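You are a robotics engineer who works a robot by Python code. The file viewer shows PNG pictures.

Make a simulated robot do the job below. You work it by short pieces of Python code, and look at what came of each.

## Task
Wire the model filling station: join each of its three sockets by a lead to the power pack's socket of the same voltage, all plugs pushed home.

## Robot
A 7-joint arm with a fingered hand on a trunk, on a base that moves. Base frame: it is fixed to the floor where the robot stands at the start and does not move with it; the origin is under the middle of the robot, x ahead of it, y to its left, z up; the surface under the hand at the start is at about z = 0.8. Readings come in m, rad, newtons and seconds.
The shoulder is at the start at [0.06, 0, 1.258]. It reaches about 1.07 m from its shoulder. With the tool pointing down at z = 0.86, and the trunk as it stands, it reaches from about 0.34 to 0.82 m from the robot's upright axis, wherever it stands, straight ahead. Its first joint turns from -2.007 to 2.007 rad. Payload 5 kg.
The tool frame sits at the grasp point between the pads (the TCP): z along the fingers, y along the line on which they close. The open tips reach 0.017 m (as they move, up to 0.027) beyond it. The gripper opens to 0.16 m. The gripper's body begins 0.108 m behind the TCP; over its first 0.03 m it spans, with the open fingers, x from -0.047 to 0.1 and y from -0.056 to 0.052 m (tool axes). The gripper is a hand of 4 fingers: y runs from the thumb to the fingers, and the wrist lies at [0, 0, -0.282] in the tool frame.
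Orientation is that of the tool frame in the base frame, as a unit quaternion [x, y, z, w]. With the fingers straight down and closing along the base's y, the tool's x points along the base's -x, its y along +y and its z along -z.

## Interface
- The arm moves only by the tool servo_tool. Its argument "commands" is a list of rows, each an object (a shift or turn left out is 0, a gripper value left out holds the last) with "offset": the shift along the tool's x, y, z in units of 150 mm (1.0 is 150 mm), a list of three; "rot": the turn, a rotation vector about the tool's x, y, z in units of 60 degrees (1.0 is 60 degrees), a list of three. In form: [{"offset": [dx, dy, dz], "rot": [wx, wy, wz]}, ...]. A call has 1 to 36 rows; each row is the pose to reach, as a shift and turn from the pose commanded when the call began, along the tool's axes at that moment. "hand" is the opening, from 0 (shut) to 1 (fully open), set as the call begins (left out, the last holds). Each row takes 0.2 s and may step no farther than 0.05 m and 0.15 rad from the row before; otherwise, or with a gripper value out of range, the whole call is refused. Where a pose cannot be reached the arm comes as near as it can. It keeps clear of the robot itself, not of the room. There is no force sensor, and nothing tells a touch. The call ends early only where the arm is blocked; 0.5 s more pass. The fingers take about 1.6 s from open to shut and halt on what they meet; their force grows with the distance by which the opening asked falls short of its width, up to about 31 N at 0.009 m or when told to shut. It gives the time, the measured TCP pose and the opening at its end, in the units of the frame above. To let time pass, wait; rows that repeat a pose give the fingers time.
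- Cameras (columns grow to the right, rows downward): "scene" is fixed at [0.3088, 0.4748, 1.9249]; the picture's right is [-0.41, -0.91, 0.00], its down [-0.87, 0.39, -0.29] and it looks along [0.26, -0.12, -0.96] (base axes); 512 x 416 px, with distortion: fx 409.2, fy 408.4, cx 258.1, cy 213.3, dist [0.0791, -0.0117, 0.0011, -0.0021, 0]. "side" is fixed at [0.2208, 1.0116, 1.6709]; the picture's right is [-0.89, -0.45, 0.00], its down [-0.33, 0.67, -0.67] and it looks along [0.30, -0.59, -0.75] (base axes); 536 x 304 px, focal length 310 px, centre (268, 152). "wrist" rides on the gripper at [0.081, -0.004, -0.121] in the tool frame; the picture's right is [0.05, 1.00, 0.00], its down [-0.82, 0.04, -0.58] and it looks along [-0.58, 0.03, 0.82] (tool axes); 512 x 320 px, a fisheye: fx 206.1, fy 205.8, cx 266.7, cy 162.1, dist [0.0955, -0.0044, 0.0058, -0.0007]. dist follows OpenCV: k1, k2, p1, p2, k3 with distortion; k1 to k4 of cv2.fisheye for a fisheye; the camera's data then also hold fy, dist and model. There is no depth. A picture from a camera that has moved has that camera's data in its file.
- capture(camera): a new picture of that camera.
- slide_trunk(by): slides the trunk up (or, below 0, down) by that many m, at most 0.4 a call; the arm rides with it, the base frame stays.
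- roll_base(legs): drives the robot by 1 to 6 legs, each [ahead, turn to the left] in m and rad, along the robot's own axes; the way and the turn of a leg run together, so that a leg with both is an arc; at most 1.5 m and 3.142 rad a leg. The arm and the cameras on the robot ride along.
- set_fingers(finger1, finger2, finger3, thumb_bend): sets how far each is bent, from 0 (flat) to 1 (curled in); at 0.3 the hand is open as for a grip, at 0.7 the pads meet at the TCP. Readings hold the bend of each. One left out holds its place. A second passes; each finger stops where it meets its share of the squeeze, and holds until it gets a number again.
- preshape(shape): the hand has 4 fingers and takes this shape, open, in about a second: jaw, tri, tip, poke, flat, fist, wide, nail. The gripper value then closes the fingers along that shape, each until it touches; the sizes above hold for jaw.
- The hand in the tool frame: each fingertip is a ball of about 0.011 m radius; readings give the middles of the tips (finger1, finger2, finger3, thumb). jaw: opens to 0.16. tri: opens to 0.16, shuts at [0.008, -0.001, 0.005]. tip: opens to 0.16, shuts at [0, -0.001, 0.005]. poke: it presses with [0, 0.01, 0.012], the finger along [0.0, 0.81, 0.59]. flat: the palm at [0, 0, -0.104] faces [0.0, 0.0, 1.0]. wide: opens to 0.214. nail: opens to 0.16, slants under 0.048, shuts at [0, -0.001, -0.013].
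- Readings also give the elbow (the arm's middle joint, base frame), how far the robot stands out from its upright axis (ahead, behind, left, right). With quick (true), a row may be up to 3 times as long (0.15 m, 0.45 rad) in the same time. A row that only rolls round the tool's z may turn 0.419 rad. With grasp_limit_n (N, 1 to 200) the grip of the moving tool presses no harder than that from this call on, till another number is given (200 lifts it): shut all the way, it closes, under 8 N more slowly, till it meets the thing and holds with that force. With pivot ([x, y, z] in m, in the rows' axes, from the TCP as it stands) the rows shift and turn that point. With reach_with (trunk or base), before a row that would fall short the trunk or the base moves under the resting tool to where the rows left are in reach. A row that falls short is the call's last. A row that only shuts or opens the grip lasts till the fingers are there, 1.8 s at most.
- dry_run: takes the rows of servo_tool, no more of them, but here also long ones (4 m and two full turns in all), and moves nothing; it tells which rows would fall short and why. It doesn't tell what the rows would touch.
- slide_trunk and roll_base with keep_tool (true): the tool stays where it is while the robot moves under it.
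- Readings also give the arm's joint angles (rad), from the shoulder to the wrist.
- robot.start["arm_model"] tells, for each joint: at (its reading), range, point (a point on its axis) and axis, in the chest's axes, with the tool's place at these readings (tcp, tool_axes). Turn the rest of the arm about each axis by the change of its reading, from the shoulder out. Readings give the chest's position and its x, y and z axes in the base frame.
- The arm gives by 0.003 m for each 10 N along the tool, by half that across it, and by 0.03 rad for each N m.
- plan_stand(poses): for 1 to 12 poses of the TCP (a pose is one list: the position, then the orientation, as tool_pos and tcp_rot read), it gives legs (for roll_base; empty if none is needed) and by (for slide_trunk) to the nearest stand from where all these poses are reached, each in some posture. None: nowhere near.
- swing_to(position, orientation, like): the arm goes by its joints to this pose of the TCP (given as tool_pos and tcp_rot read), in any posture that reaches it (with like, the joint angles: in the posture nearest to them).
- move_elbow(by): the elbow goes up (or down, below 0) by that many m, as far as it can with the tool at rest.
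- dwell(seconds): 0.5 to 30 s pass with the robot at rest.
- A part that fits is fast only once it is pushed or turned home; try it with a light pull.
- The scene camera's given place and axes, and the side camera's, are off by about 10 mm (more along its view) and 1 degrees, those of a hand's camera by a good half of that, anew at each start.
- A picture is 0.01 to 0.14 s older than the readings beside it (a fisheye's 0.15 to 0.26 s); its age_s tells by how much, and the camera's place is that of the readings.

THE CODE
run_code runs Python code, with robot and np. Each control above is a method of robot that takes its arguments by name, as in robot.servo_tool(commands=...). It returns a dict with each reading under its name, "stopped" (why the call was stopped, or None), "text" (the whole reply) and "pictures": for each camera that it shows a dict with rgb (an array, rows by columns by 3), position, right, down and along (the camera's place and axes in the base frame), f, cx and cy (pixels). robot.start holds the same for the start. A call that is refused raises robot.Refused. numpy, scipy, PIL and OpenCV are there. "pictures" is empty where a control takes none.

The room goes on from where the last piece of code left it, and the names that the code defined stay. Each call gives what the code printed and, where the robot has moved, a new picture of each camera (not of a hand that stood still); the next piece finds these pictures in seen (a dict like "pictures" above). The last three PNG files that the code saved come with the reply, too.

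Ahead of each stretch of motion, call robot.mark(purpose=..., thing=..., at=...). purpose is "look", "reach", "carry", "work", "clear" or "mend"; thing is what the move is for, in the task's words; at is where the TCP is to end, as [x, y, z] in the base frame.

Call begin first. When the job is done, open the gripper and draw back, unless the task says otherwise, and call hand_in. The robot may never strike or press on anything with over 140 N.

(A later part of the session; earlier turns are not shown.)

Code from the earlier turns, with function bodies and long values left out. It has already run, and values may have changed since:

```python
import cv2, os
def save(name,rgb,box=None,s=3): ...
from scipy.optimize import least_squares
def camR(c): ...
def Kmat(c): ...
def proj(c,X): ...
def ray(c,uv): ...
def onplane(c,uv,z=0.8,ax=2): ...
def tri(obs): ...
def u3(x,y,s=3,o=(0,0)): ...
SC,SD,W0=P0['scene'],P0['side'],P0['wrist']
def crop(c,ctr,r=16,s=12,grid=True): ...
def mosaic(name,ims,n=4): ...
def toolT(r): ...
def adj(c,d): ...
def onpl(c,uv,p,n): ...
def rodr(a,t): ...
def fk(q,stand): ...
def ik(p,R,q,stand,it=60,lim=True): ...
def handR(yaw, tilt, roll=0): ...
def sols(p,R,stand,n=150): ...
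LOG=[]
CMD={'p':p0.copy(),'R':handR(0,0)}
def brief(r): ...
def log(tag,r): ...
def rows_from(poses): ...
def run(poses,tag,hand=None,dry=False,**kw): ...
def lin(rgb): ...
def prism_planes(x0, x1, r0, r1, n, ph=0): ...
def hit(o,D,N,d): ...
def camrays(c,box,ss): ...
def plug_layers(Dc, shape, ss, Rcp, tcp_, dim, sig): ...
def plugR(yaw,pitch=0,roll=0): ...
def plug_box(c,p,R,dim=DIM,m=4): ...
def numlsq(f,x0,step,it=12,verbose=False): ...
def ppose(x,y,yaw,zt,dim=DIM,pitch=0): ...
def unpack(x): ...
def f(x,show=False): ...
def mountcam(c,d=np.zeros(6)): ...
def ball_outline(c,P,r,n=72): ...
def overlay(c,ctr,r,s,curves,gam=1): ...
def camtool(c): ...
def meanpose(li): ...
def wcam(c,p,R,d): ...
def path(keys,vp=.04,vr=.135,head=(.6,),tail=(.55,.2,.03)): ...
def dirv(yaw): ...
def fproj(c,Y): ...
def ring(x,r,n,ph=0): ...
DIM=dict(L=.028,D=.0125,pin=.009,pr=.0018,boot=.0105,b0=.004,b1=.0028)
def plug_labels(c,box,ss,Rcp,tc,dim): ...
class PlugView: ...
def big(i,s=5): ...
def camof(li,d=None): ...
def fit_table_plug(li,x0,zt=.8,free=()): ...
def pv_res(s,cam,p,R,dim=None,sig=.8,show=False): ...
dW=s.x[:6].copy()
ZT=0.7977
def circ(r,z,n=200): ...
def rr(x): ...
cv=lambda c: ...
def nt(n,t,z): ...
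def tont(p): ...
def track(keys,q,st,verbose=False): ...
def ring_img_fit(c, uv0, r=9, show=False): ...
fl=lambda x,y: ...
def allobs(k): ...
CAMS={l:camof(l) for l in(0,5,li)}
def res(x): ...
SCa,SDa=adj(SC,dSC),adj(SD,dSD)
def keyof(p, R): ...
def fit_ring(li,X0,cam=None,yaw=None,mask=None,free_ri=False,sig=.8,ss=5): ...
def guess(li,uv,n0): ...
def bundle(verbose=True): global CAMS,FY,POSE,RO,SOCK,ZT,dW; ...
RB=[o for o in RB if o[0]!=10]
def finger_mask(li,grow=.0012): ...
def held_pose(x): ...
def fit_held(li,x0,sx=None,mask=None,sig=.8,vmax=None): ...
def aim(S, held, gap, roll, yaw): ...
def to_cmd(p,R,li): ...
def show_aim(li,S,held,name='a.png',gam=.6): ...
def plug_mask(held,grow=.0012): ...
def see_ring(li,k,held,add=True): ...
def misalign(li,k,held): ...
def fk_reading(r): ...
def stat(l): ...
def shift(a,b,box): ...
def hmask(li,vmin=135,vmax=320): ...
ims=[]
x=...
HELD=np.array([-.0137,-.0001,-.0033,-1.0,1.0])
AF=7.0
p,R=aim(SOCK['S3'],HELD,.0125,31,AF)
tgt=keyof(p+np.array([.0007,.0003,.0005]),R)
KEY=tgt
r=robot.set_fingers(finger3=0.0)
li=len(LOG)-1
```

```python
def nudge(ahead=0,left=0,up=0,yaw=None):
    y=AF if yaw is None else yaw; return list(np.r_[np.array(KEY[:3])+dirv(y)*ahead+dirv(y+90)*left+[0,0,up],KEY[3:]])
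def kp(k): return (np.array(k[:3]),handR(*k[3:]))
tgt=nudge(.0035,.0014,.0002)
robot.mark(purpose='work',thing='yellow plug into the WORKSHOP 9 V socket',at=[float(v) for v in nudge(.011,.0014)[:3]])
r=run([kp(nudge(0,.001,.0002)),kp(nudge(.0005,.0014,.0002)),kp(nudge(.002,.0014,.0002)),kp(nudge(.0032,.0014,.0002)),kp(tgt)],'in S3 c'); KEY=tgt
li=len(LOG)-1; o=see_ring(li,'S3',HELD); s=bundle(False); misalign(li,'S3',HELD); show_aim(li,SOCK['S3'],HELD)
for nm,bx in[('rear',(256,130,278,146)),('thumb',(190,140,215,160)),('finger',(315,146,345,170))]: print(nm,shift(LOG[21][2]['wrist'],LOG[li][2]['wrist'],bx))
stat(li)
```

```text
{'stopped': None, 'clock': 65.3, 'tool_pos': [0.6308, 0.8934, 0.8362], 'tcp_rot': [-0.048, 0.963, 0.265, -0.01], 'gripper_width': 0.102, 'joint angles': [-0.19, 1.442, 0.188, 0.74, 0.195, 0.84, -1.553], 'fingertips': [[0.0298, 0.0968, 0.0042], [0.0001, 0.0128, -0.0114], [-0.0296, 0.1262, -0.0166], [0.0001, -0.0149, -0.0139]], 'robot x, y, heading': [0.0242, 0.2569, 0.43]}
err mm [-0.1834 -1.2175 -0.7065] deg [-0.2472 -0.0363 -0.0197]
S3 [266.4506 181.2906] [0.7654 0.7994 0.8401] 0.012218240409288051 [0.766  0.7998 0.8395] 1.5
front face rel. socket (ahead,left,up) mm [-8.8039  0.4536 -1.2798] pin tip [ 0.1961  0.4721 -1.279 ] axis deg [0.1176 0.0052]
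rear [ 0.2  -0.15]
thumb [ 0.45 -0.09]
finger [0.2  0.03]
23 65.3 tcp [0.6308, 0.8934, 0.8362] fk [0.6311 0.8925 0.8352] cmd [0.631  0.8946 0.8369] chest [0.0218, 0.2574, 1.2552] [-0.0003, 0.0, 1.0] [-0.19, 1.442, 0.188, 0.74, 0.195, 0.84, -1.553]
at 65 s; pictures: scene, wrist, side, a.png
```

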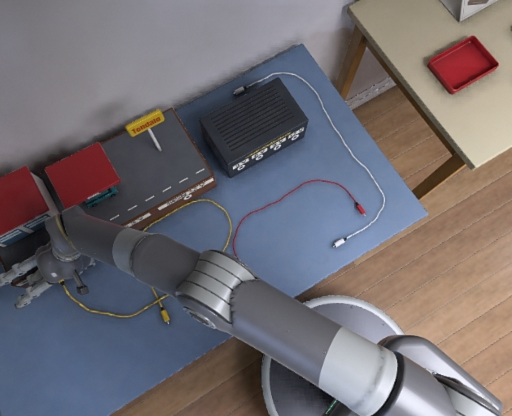

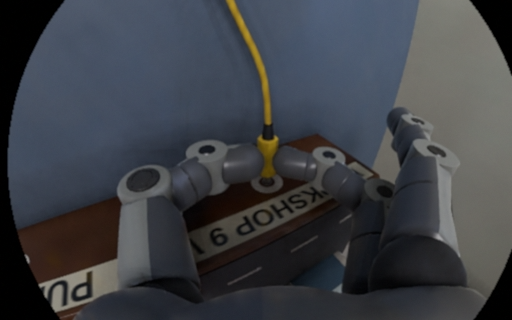

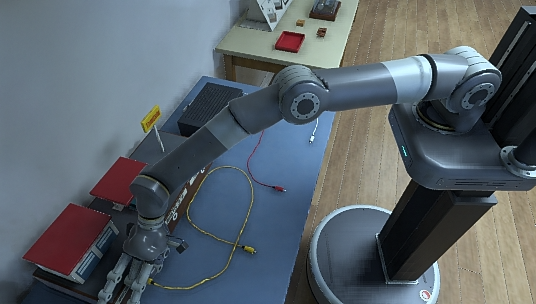

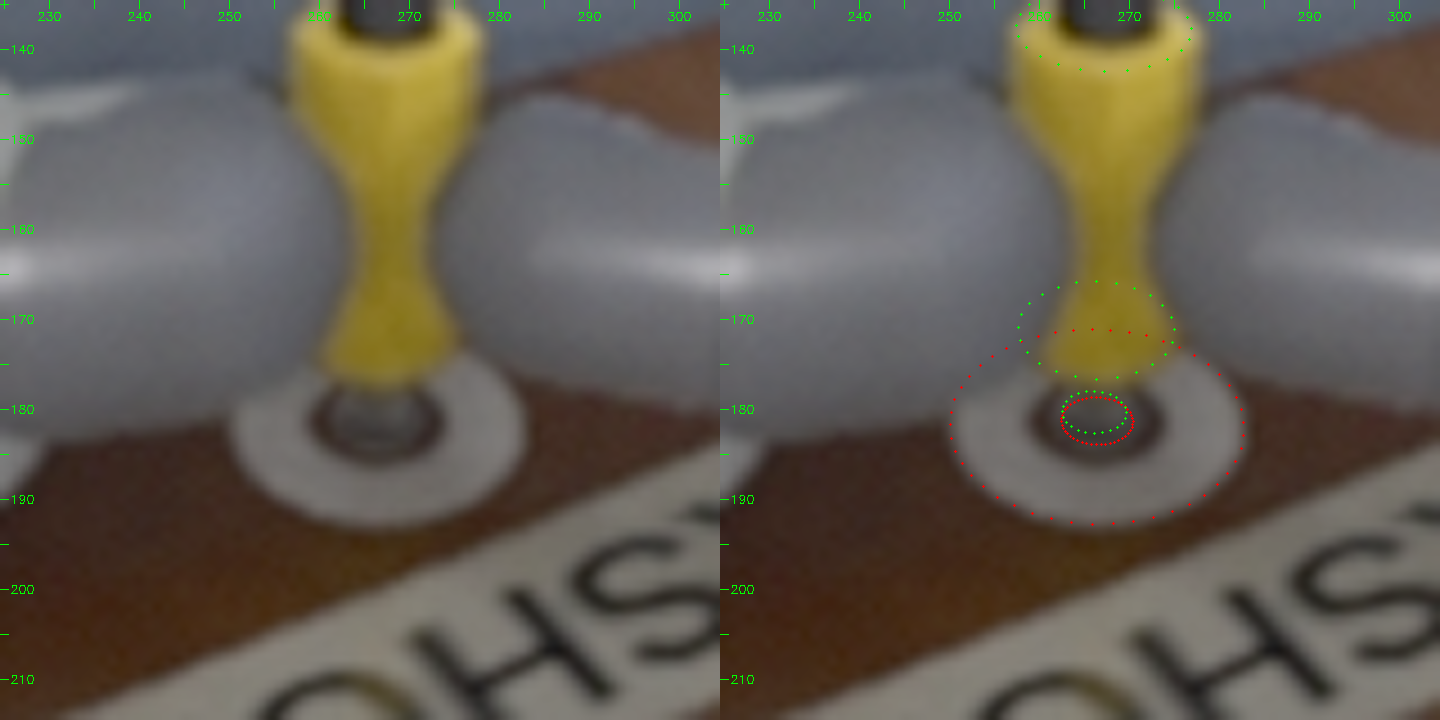

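```python
L_,U_=-.0004,.001
tgt=nudge(.001,L_,U_)
r=run([kp(nudge(-.002,0,0)),kp(nudge(-.003,L_,U_)),kp(nudge(-.002,L_,U_)),kp(nudge(-.0005,L_,U_)),kp(nudge(.0008,L_,U_)),kp(tgt)],'in S3 d'); KEY=tgt
def check(k,held,ref,fit=True):
    li=len(LOG)-1
    if fit: o=see_ring(li,k,held); s=bundle(False); misalign(li,k,held)
    show_aim(li,SOCK[k],held)
    for nm,bx in[('rear',(256,130,278,152)),('thumb',(190,140,215,160)),('finger',(315,146,345,170))]: print(nm,shift(LOG[ref][2]['wrist'],LOG[li][2]['wrist'],bx))
    stat(li)
check('S3',HELD,21)
```

```text
{'stopped': None, 'clock': 66.5, 'tool_pos': [0.6313, 0.8933, 0.8366], 'tcp_rot': [-0.048, 0.963, 0.265, -0.011], 'gripper_width': 0.102, 'joint angles': [-0.19, 1.443, 0.188, 0.735, 0.194, 0.846, -1.553], 'fingertips': [[0.0298, 0.0968, 0.0042], [0.0001, 0.0128, -0.0114], [-0.0296, 0.1262, -0.0166], [0.0001, -0.0149, -0.0139]], 'robot x, y, heading': [0.0242, 0.2569, 0.43]}
err mm [-0.7247 -1.0424 -1.3065] deg [-0.2527  0.074   0.0109]
S3 [266.1862 180.5297] [0.7655 0.7984 0.8406] 0.012157504366375105 [0.7666 0.7991 0.8396] 1.3
front face rel. socket (ahead,left,up) mm [-8.8582  0.0979 -0.3336] pin tip [ 0.1417  0.1132 -0.3463] axis deg [ 0.0971 -0.0813]
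rear [ 0.21 -0.06]
thumb [ 0.37 -0.08]
finger [0.05 0.06]
24 66.5 tcp [0.6313, 0.8933, 0.8366] fk [0.6315 0.893  0.8361] cmd [0.632  0.8943 0.8379] chest [0.022, 0.2576, 1.2551] [-0.0001, 0.0002, 1.0] [-0.19, 1.443, 0.188, 0.735, 0.194, 0.846, -1.553]
at 67 s; pictures: scene, wrist, side, a.png
```

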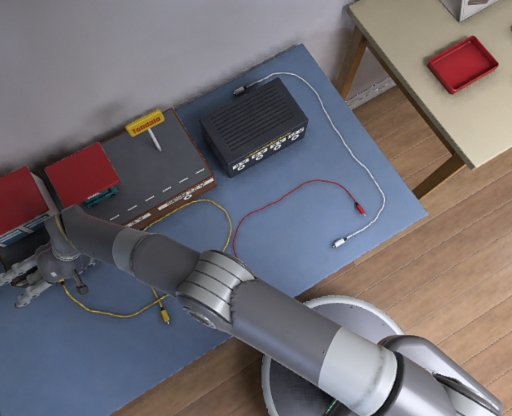

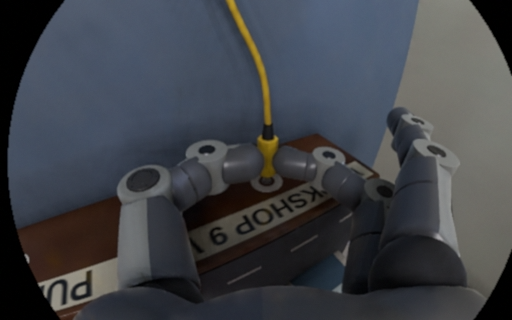

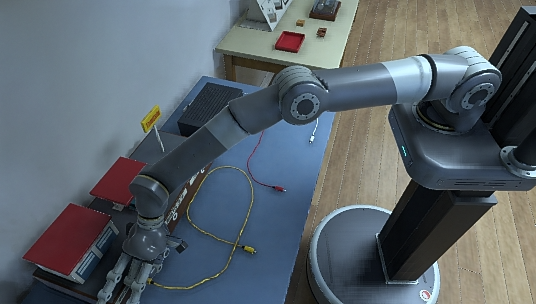

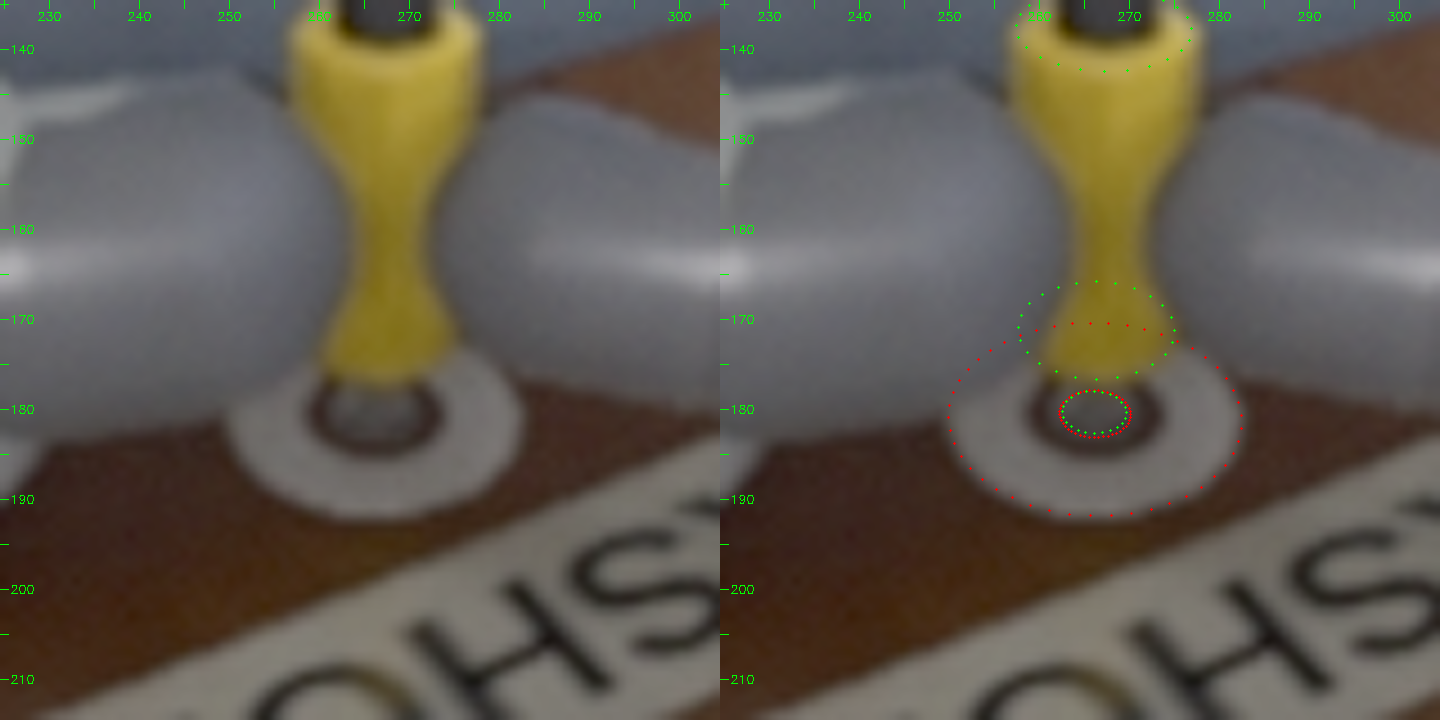

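```python
tgt=nudge(.0115,0,.0002)
r=run(path([KEY,tgt],vp=.002,head=(),tail=(.5,.1)),'in S3 e'); KEY=tgt
check('S3',HELD,21,fit=False)
```

```text
{'stopped': None, 'clock': 68.2, 'tool_pos': [0.6382, 0.8945, 0.8369], 'tcp_rot': [-0.047, 0.963, 0.265, -0.013], 'gripper_width': 0.102, 'joint angles': [-0.195, 1.484, 0.176, 0.649, 0.175, 0.904, -1.553], 'fingertips': [[0.0298, 0.0968, 0.0042], [0.0001, 0.0128, -0.0114], [-0.0296, 0.1262, -0.0166], [0.0001, -0.0149, -0.0139]], 'robot x, y, heading': [0.0242, 0.2569, 0.43]}
err mm [-5.239  -1.2439 -1.2065] deg [-0.2649  0.3252 -0.0382]
rear [-0.04 -0.21]
thumb [ 0.27 -0.04]
finger [-0.19  0.04]
25 68.2 tcp [0.6382, 0.8945, 0.8369] fk [0.6405 0.8931 0.8377] cmd [0.6434 0.8957 0.8381] chest [0.0222, 0.2565, 1.2571] [-0.0012, -0.0003, 1.0] [-0.195, 1.484, 0.176, 0.649, 0.175, 0.904, -1.553]
at 68 s; pictures: scene, wrist, side, a.png
```

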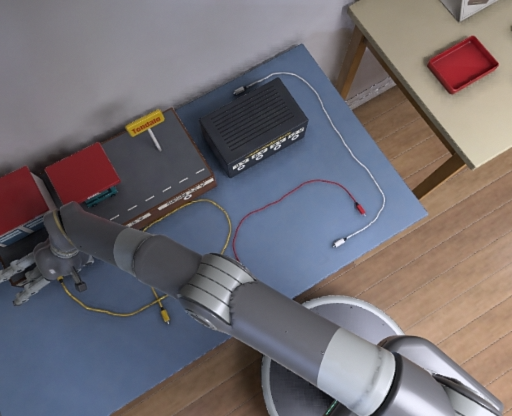

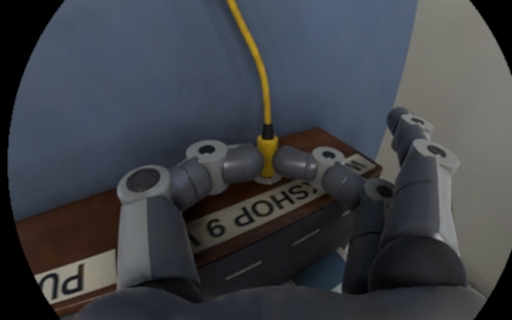

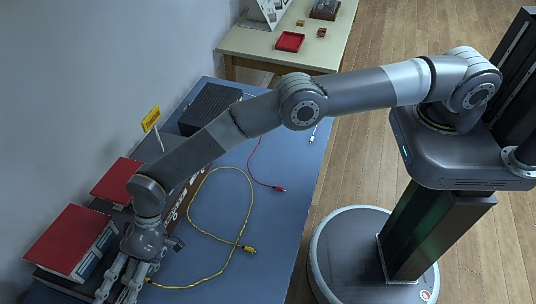

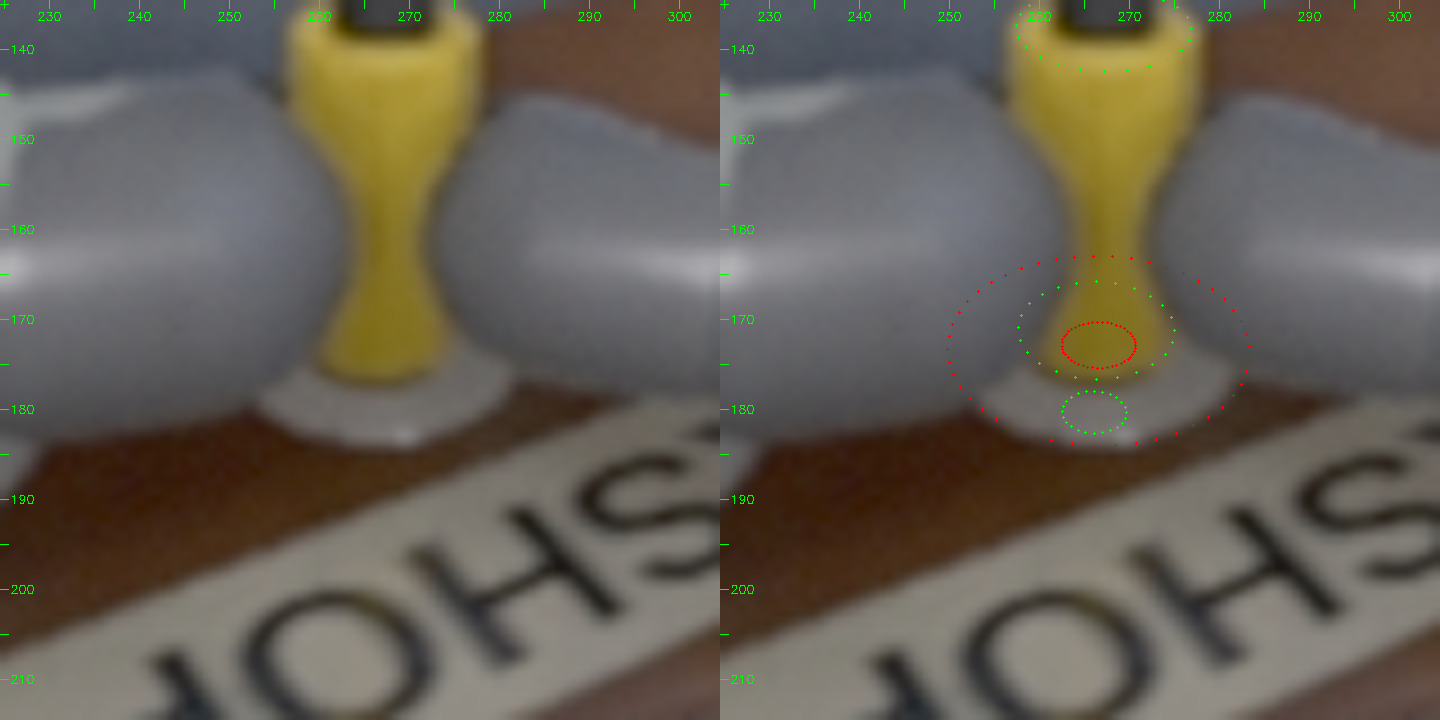

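```python
tgt=nudge(.002,0,0)
r=run([kp(nudge(.001)),kp(nudge(.0018)),kp(tgt)],'in S3 f'); KEY=tgt
check('S3',HELD,21,fit=False)
print('letters',shift(LOG[-2][2]['wrist'],LOG[-1][2]['wrist'],(230,195,300,225)))
```

```text
{'stopped': None, 'clock': 69.2, 'tool_pos': [0.6383, 0.8946, 0.8369], 'tcp_rot': [-0.047, 0.963, 0.265, -0.013], 'gripper_width': 0.1021, 'joint angles': [-0.197, 1.487, 0.175, 0.641, 0.173, 0.911, -1.553], 'fingertips': [[0.0298, 0.0968, 0.0042], [0.0001, 0.0128, -0.0114], [-0.0296, 0.1262, -0.0166], [0.0001, -0.0149, -0.0139]], 'robot x, y, heading': [0.0242, 0.2569, 0.43]}
err mm [-7.1241 -1.3876 -1.2065] deg [-0.2649  0.3252 -0.0382]
rear [-0.02 -0.17]
thumb [0.22 0.03]
finger [-0.19  0.05]
26 69.2 tcp [0.6383, 0.8946, 0.8369] fk [0.64   0.8941 0.8385] cmd [0.6454 0.896  0.8381] chest [0.022, 0.2562, 1.257] [-0.0014, -0.0006, 1.0] [-0.197, 1.487, 0.175, 0.641, 0.173, 0.911, -1.553]
letters [-0.01 -0.11]
at 69 s; pictures: scene, wrist, side, a.png
```

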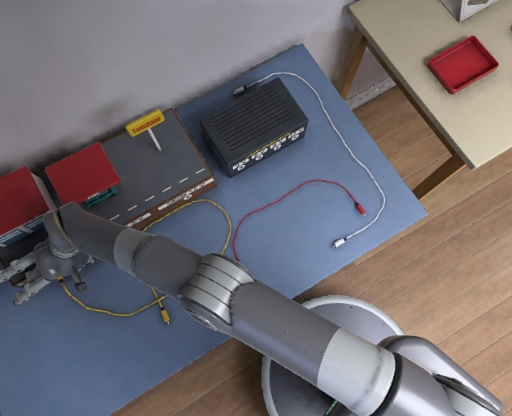

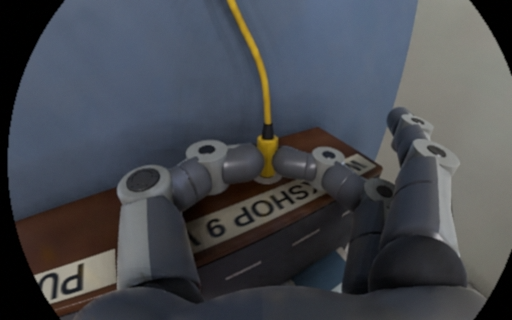

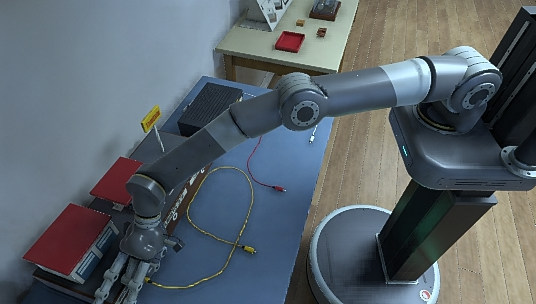

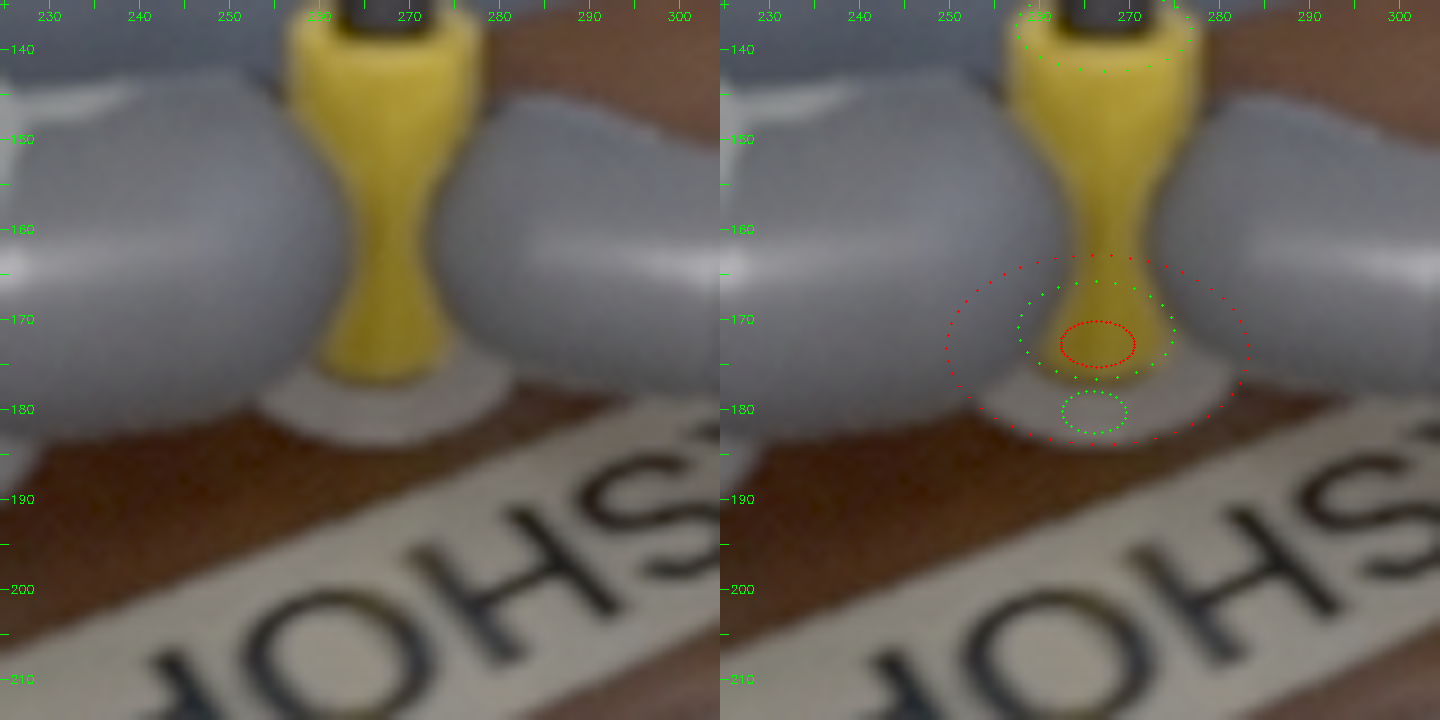

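```python
tgt=nudge(-.0095,0,0)
robot.mark(purpose='work',thing='light pull on the yellow plug',at=[float(v) for v in tgt[:3]])
r=run(path([KEY,tgt],vp=.003,head=(),tail=(.5,.15,.02)),'pull S3 c'); KEY=tgt
check('S3',HELD,21,fit=False)
print('letters',shift(LOG[-2][2]['wrist'],LOG[-1][2]['wrist'],(230,195,300,225)))
```

```text
{'stopped': None, 'clock': 70.4, 'tool_pos': [0.6382, 0.8941, 0.8371], 'tcp_rot': [-0.048, 0.963, 0.266, -0.01], 'gripper_width': 0.102, 'joint angles': [-0.192, 1.464, 0.183, 0.686, 0.182, 0.878, -1.555], 'fingertips': [[0.0298, 0.0968, 0.0042], [0.0001, 0.0128, -0.0114], [-0.0296, 0.1262, -0.0166], [0.0001, -0.0149, -0.0139]], 'robot x, y, heading': [0.0244, 0.257, 0.428]}
err mm [ 2.2051 -0.7299 -1.0065] deg [-0.1369 -0.0308 -0.0209]
rear [ 0.1  -0.05]
thumb [ 0.41 -0.07]
finger [-0.2   0.06]
27 70.4 tcp [0.6382, 0.8941, 0.8371] fk [0.6383 0.8949 0.8379] cmd [0.636  0.8948 0.8381] chest [0.0227, 0.2585, 1.2561] [0.0003, 0.0005, 1.0] [-0.192, 1.464, 0.183, 0.686, 0.182, 0.878, -1.555]
letters [ 0.37 -0.22]
at 70 s; pictures: scene, wrist, side, a.png
```

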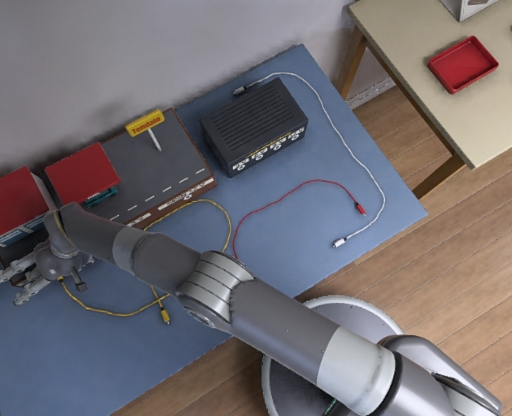

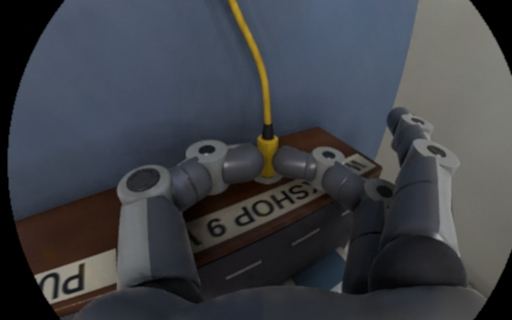

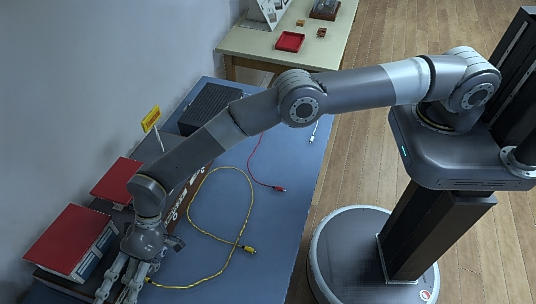

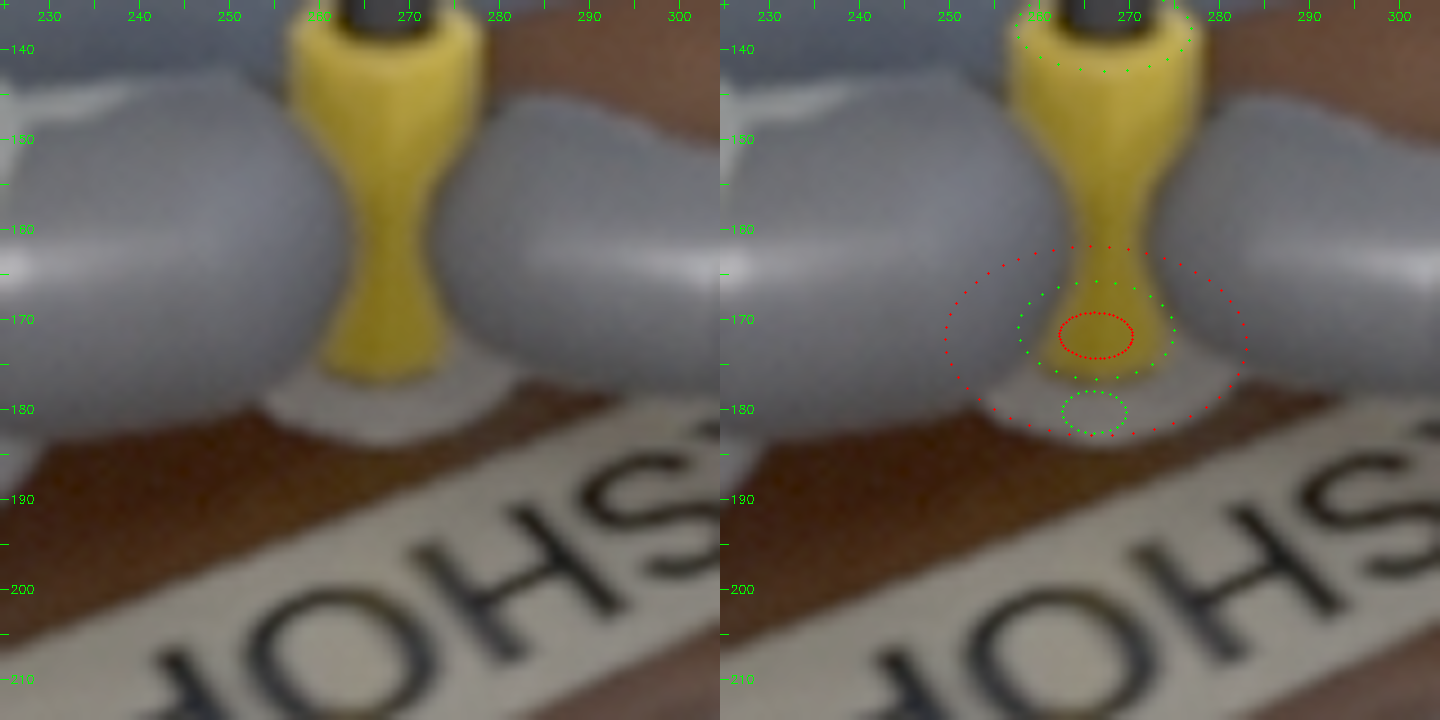

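```python
tgt=nudge(-.0025,0,0)
r=run([kp(nudge(-.0012)),kp(nudge(-.0022)),kp(tgt)],'pull S3 d'); KEY=tgt
check('S3',HELD,21,fit=False)
print('letters',shift(LOG[-2][2]['wrist'],LOG[-1][2]['wrist'],(230,195,300,225)))
```

```text
{'stopped': None, 'clock': 71.1, 'tool_pos': [0.6375, 0.8937, 0.8372], 'tcp_rot': [-0.048, 0.963, 0.266, -0.01], 'gripper_width': 0.1019, 'joint angles': [-0.19, 1.461, 0.185, 0.695, 0.183, 0.873, -1.557], 'fingertips': [[0.0298, 0.0968, 0.0042], [0.0001, 0.0128, -0.0114], [-0.0296, 0.1262, -0.0166], [0.0001, -0.0149, -0.0139]], 'robot x, y, heading': [0.0243, 0.2569, 0.428]}
err mm [ 3.9864 -0.8252 -0.9065] deg [-0.1369 -0.0308 -0.0209]
rear [0.24 0.04]
thumb [ 0.58 -0.09]
finger [-0.14  0.04]
28 71.1 tcp [0.6375, 0.8937, 0.8372] fk [0.6374 0.8939 0.8368] cmd [0.6335 0.8945 0.8381] chest [0.0229, 0.2587, 1.2561] [0.0006, 0.0006, 1.0] [-0.19, 1.461, 0.185, 0.695, 0.183, 0.873, -1.557]
letters [ 0.21 -0.19]
at 71 s; pictures: scene, wrist, side, a.png
```

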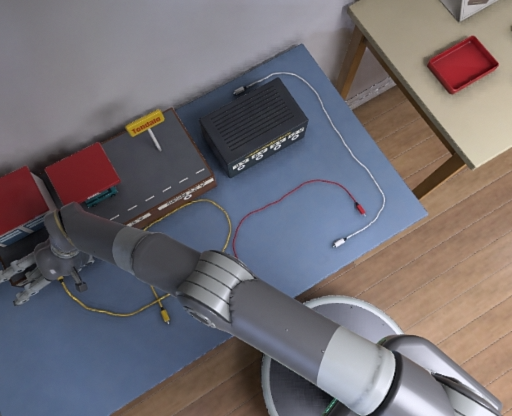

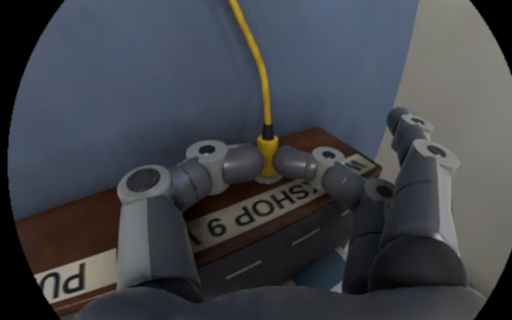

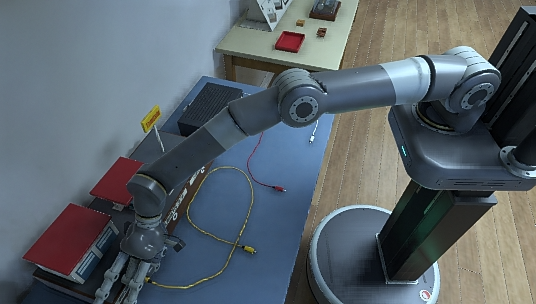

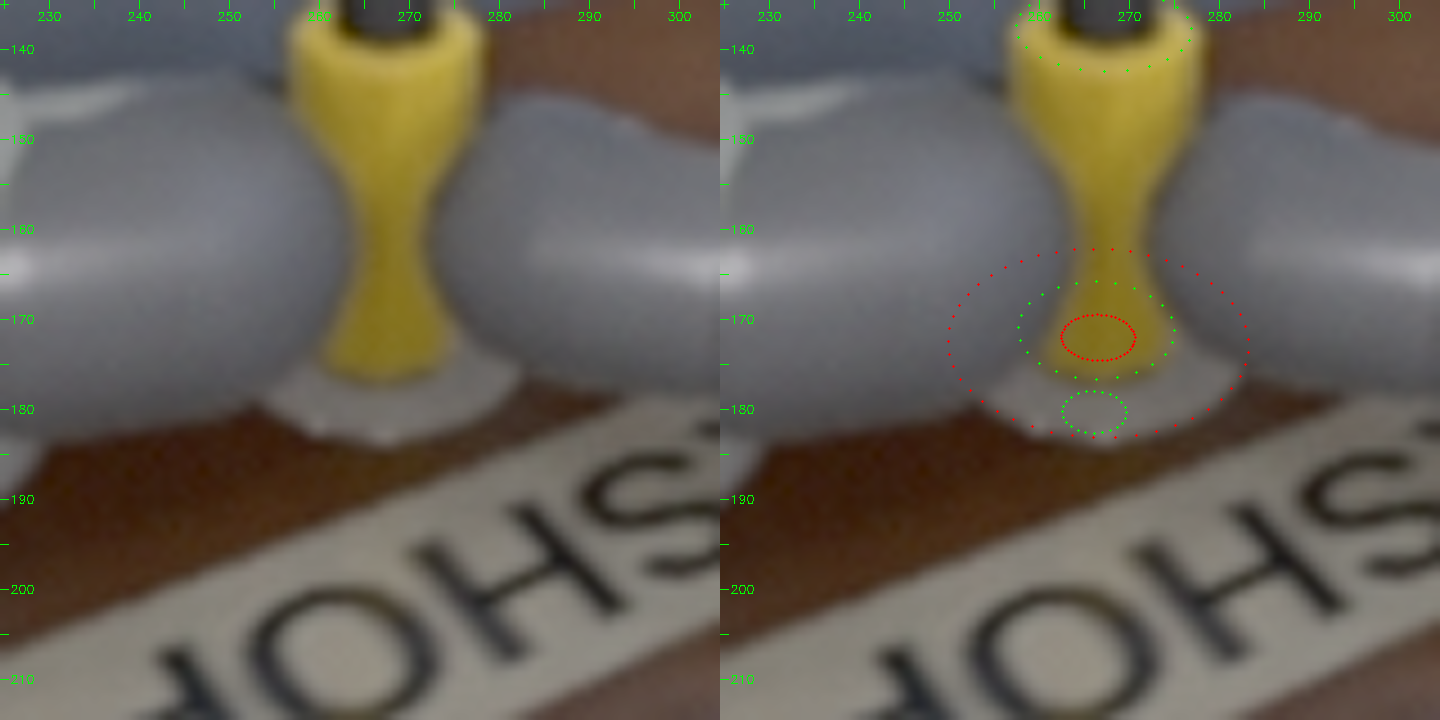

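```python
def rectify(c,cam,t0,t1,z0,z1,res=.0004,k='S2'):
    T,Z=np.meshgrid(np.arange(t1,t0,-res),np.arange(z1,z0,-res)); S=SOCK[k]; d=dirv(FY[k[0]]+90)
    X=S[None,None,:]*[1,1,0]+(T-tont(S)[1])[...,None]*d+Z[...,None]*np.array([0,0,1.])
    uv=proj(cam,X.reshape(-1,3)).reshape(*T.shape,2).astype(np.float32)
    return cv2.remap(np.ascontiguousarray(c['rgb']),uv[...,0],uv[...,1],cv2.INTER_CUBIC)
ims=[rectify(LOG[l][2]['wrist'],CAMS.get(l) or camof(l),.31,.72,.82,.89,.0003) for l in(0,9,10)]+[rectify(LOG[l][2][n],cam,.31,.72,.82,.89,.0003) for l,n,cam in((0,'scene',SCa),(0,'side',SDa))]
mosaic('a.png',ims,1)
P=LOG[-1][2]; mosaic('b.png',[overlay(P['scene'],(205,250),75,5,[],.8),overlay(P['side'],(240,215),62,6,[],.8)],2)
```

```text
at 71 s; pictures: a.png, b.png
```

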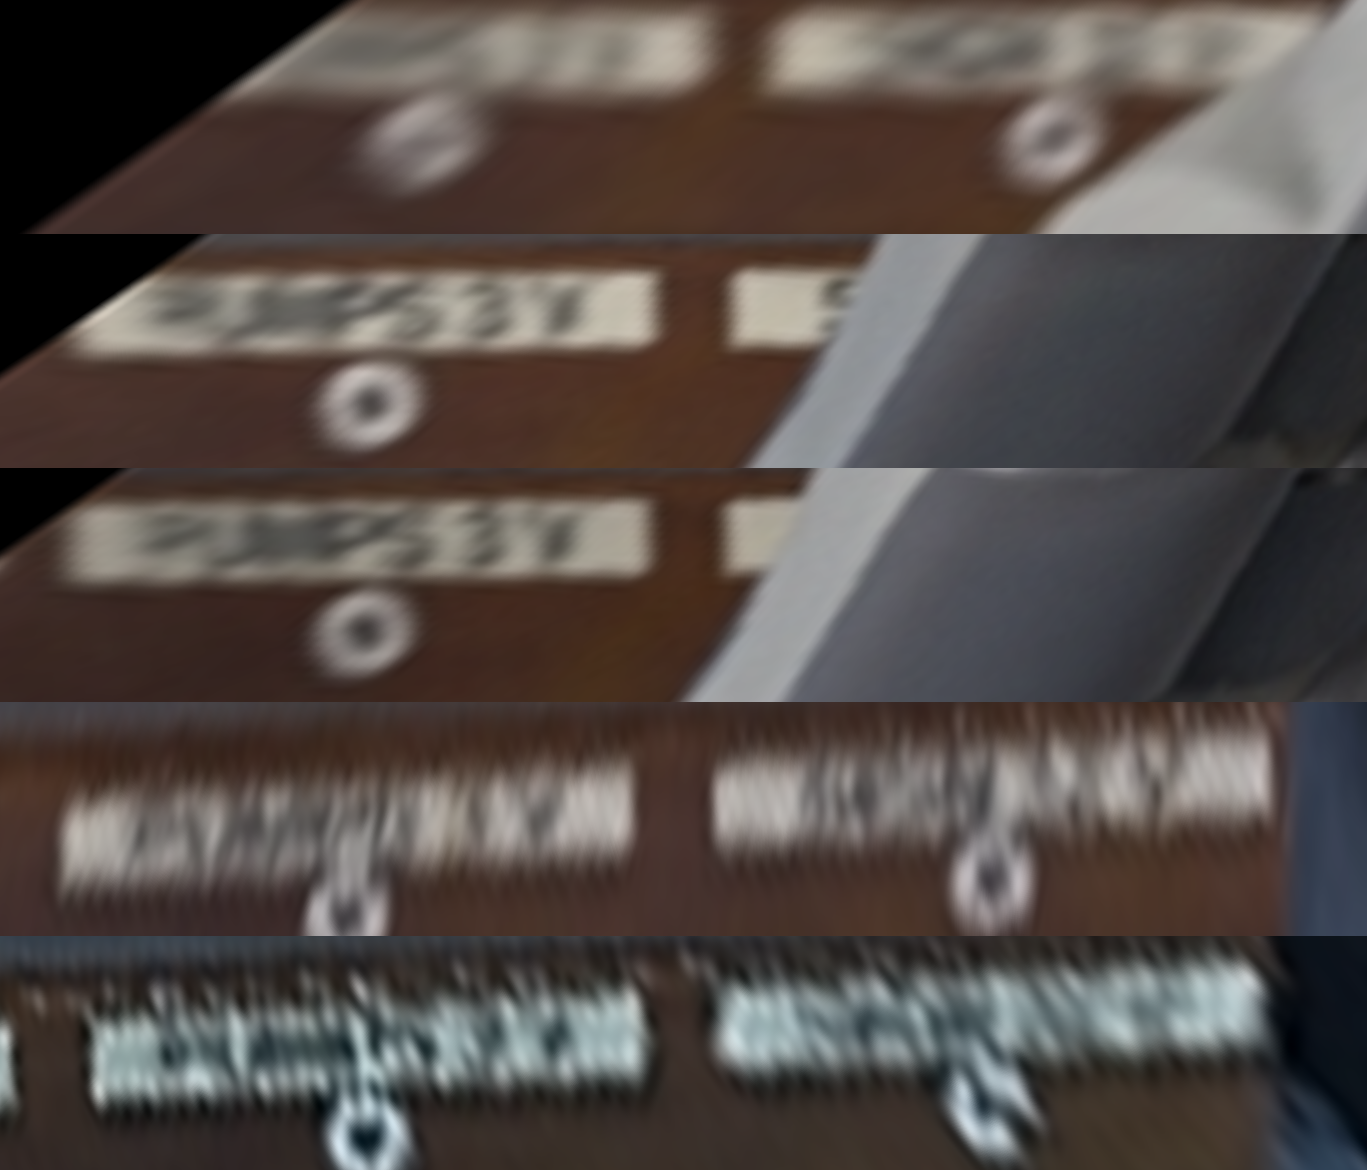

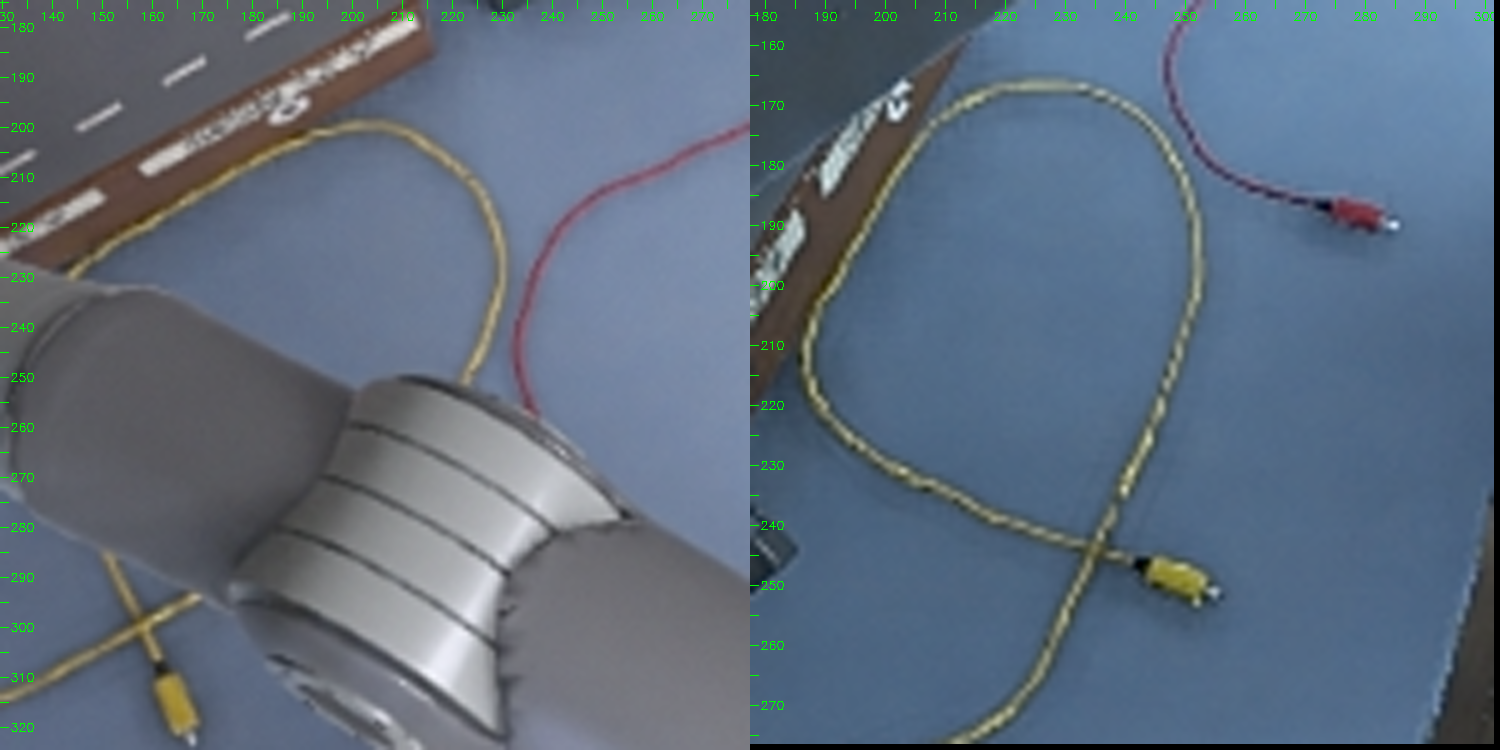

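```python
Wm=mountcam(W0,dW)
lobe=[u3(*p) for p in[(222,957),(260,915),(320,882),(400,865),(470,865),(540,882),(600,905)]]
D=ray(Wm,lobe)
def f(x):
    C=np.array([0,x[0],x[1]])-Wm['position']; return (np.linalg.norm(C-(D@C)[:,None]*D,axis=1)-x[2])*1e3
s2=least_squares(f,[-.035,-.125,.028]); print('lobe sphere',s2.x,s2.fun)
main=[u3(*p) for p in[(630,905),(700,882),(780,863),(860,858),(950,866),(1040,880),(1120,880),(1250,860),(1350,858),(1430,872),(1480,900)]]
for z in(-.104,-.108): print(onplane(Wm,main,z)[:,:2].T)
cloud=np.r_[onplane(Wm,main,-.106)]
for phi in(28,30,32,34,36,38):
    sn,cs=np.sin(np.radians(phi)),np.cos(np.radians(phi)); h=lambda y,z:y*sn-(z+.0033)*cs
    print(phi,'finger3',round(h(.126,-.0166)-.012,4),'lobe',round(h(*s2.x[:2])-np.sqrt(max(0,s2.x[2]**2-.019**2)),4),'palm',round(h(cloud[:,1],cloud[:,2]).min(),4))
print(onplane(SCa,[(164.7,315.3),(162,308.5),(167.8,322.5)],ZT+.0065))
```

```text
lobe sphere [-0.0355 -0.1275  0.0295] [-0.3859  0.3149  0.3342 -0.0797 -0.1657 -0.2977  0.28  ]
[[ 0.0165  0.0245  0.0296  0.0308  0.0284  0.0231  0.0203  0.0192  0.0103 -0.0145 -0.0847]
 [-0.0172 -0.0098 -0.0032  0.0028  0.0104  0.0199  0.0292  0.0456  0.0685  0.112   0.2149]]
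[[ 0.0296  0.036   0.04    0.0409  0.039   0.0349  0.0326  0.0318  0.0248  0.0053 -0.05  ]
 [-0.0143 -0.0085 -0.0033  0.0015  0.0074  0.0149  0.0223  0.0352  0.0532  0.0874  0.1683]]
28 finger3 0.0589 lobe 0.0704 palm 0.0833
30 finger3 0.0625 lobe 0.0672 palm 0.0811
32 finger3 0.066 lobe 0.0639 palm 0.0788
34 finger3 0.0695 lobe 0.0605 palm 0.0764
36 finger3 0.0728 lobe 0.057 palm 0.0738
38 finger3 0.0761 lobe 0.0534 palm 0.0713
[[0.4257 0.6869 0.8056]
 [0.4449 0.6878 0.8056]
 [0.4054 0.6854 0.8056]]
at 71 s; pictures: none, as the robot has not moved
```

```python
def release(thing,opening=.025):
    global KEY
    R=handR(*KEY[3:]); k0=nudge(.003); up=-R[:,2]
    k1=list(np.r_[np.array(k0[:3])+up*.03-dirv(AF)*.012,k0[3:]])
    robot.mark(purpose='clear',thing=thing,at=[float(v) for v in k1[:3]])
    r=run([kp(k0)]*2,'let go',hand=opening/.16); KEY=k0
    return k1
k1=release('yellow plug in the WORKSHOP 9 V socket')
print(LOG[-1][1]['bend'])
mosaic('a.png',[overlay(LOG[-2][2]['wrist'],(265,165),40,9,[],.6),overlay(LOG[-1][2]['wrist'],(265,165),40,9,[],.6)],2)
g=np.array([.4257,.687,0])-dirv(-176.5)*.008
tgt=[g[0],g[1],.835,-176.5,0,0]
ps=path([KEY,k1,[*nt(.65,.74,.935),-30,0,15],[*nt(.56,.66,.92),-115,0,0],tgt],head=(.3,.6)); run(ps,'',dry=True)
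```

```text
{'stopped': None, 'clock': 72.0, 'tool_pos': [0.6369, 0.8938, 0.8377], 'tcp_rot': [-0.048, 0.963, 0.266, -0.01], 'gripper_width': 0.014, 'joint angles': [-0.192, 1.464, 0.183, 0.688, 0.182, 0.878, -1.555], 'fingertips': [[0.0305, 0.1007, 0.0018], [-0.0002, 0.0191, -0.0116], [-0.0296, 0.1262, -0.0166], [0.0, -0.0212, -0.0142]], 'robot x, y, heading': [0.0242, 0.2569, 0.43]}
err mm [ 0.4088 -1.0908 -0.4065] deg [-0.1369 -0.0308 -0.0209]
[0.22, 0.71, 0.01, 0.56]
29 every row is in reach
fingertips at the last pose, as now bent (base frame): [[0.471, 0.579, 0.839], [0.435, 0.664, 0.847], [0.412, 0.561, 0.85], [0.433, 0.712, 0.849]]
at 72 s; pictures: scene, wrist, side, a.png
```

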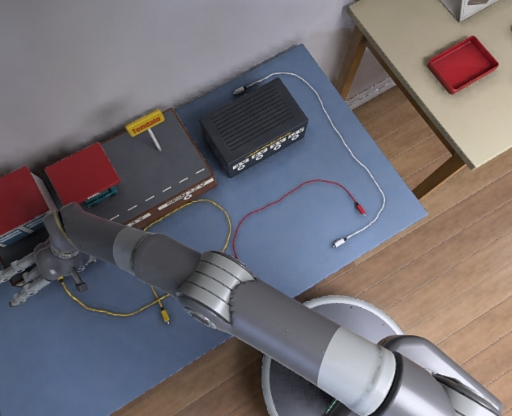

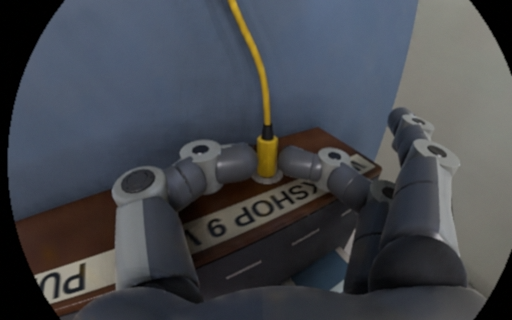

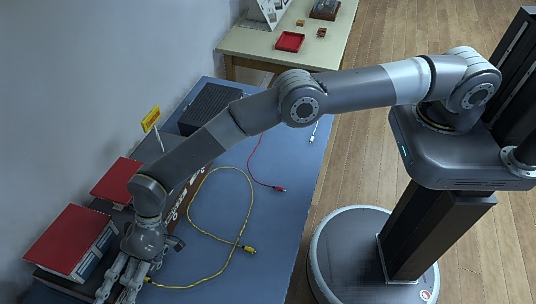

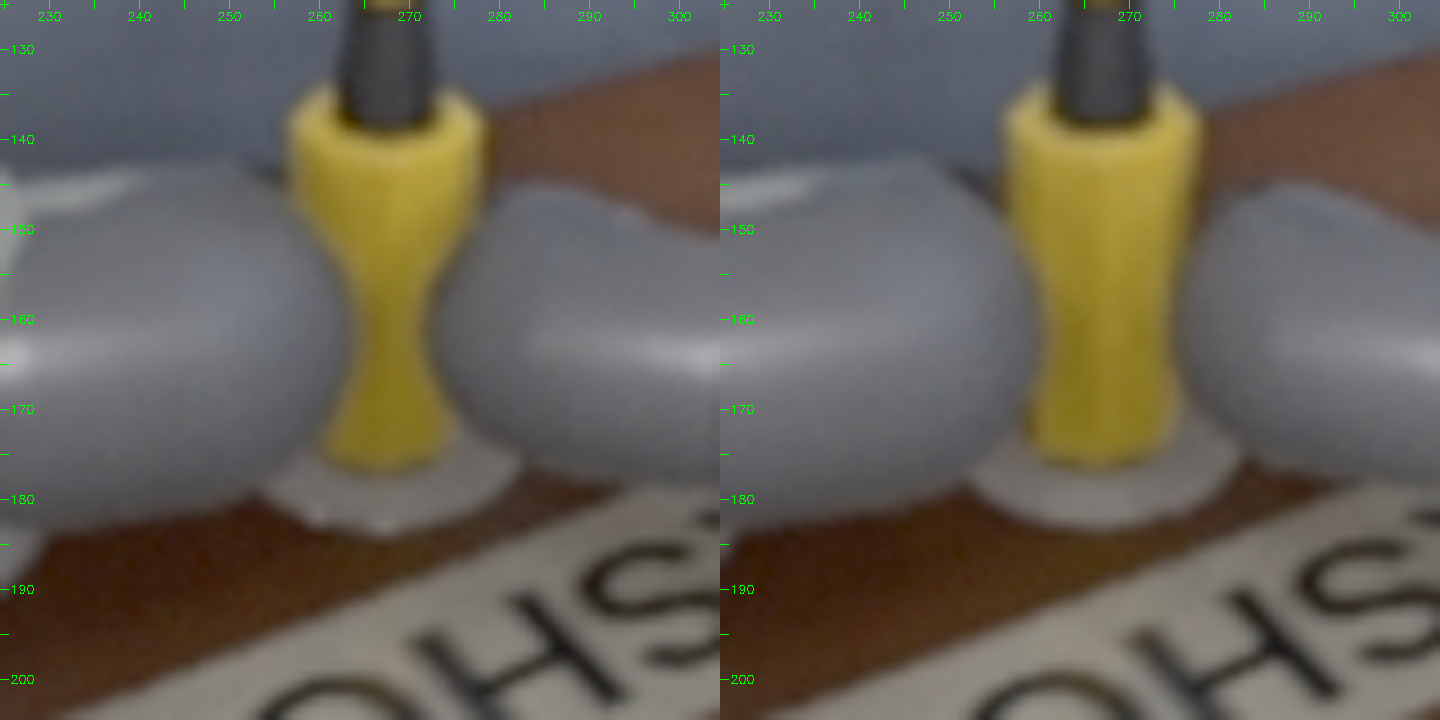

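```python
robot.mark(purpose='reach',thing='yellow lead, free plug',at=[float(g[0]),float(g[1]),0.798])
r=run(ps,'above yL'); KEY=tgt; print(r['bend'])
li=len(LOG)-1; DIM.update(D=.0132,pin=.009)
def find_plug(li,x0):
    c=LOG[li][2]['wrist']; cam=camof(li); m=finger_mask(li)
    x=np.array(x0,float)
    for sig in(2.0,.85):
        v=PlugView(c,plug_box(cam,*ppose(*x,ZT,DIM),DIM,7 if sig>1 else 3),mask=m); d=dict(DIM,sigc=max(sig,1.4))
        f=lambda x,show=False: v.res(cam,*ppose(*x[:3],ZT,d),d,sig,show)
        x,rms,sd=numlsq(f,x,[3e-4,3e-4,.7],it=20)
    print('plug',x,tont(np.r_[x[:2],0])[:2],round(rms,1)); return x,f(x,True)
x,im=find_plug(li,[.4257,.687,-176.5]); mosaic('a.png',[big(im,8)],1)
mosaic('b.png',[overlay(LOG[li][2]['scene'],(55,270),20,16,[],.7),overlay(LOG[li][2]['side'],(140,277),20,16,[],.7)],2)
```

```text
{'stopped': None, 'clock': 78.2, 'tool_pos': [0.4336, 0.6889, 0.8349], 'tcp_rot': [1.0, 0.031, -0.002, 0.001], 'gripper_width': 0.0248, 'joint angles': [-1.038, 1.178, -0.808, 1.758, 0.955, 0.935, 1.283], 'fingertips': [[0.0299, 0.1217, -0.0134], [-0.0005, 0.0231, -0.0129], [-0.0299, 0.1242, -0.0148], [-0.0003, -0.0246, -0.0143]], 'robot x, y, heading': [0.0243, 0.2569, 0.43]}
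err mm [-0.0851  1.4116 -0.1   ] deg [-0.1215  0.2255  0.0512]
[0.02, 0.69, 0.02, 0.54]
plug [   0.4346    0.6853 -177.883 ] [0.5214 0.6218] 4.2
at 78 s; pictures: scene, wrist, side, a.png, b.png
```

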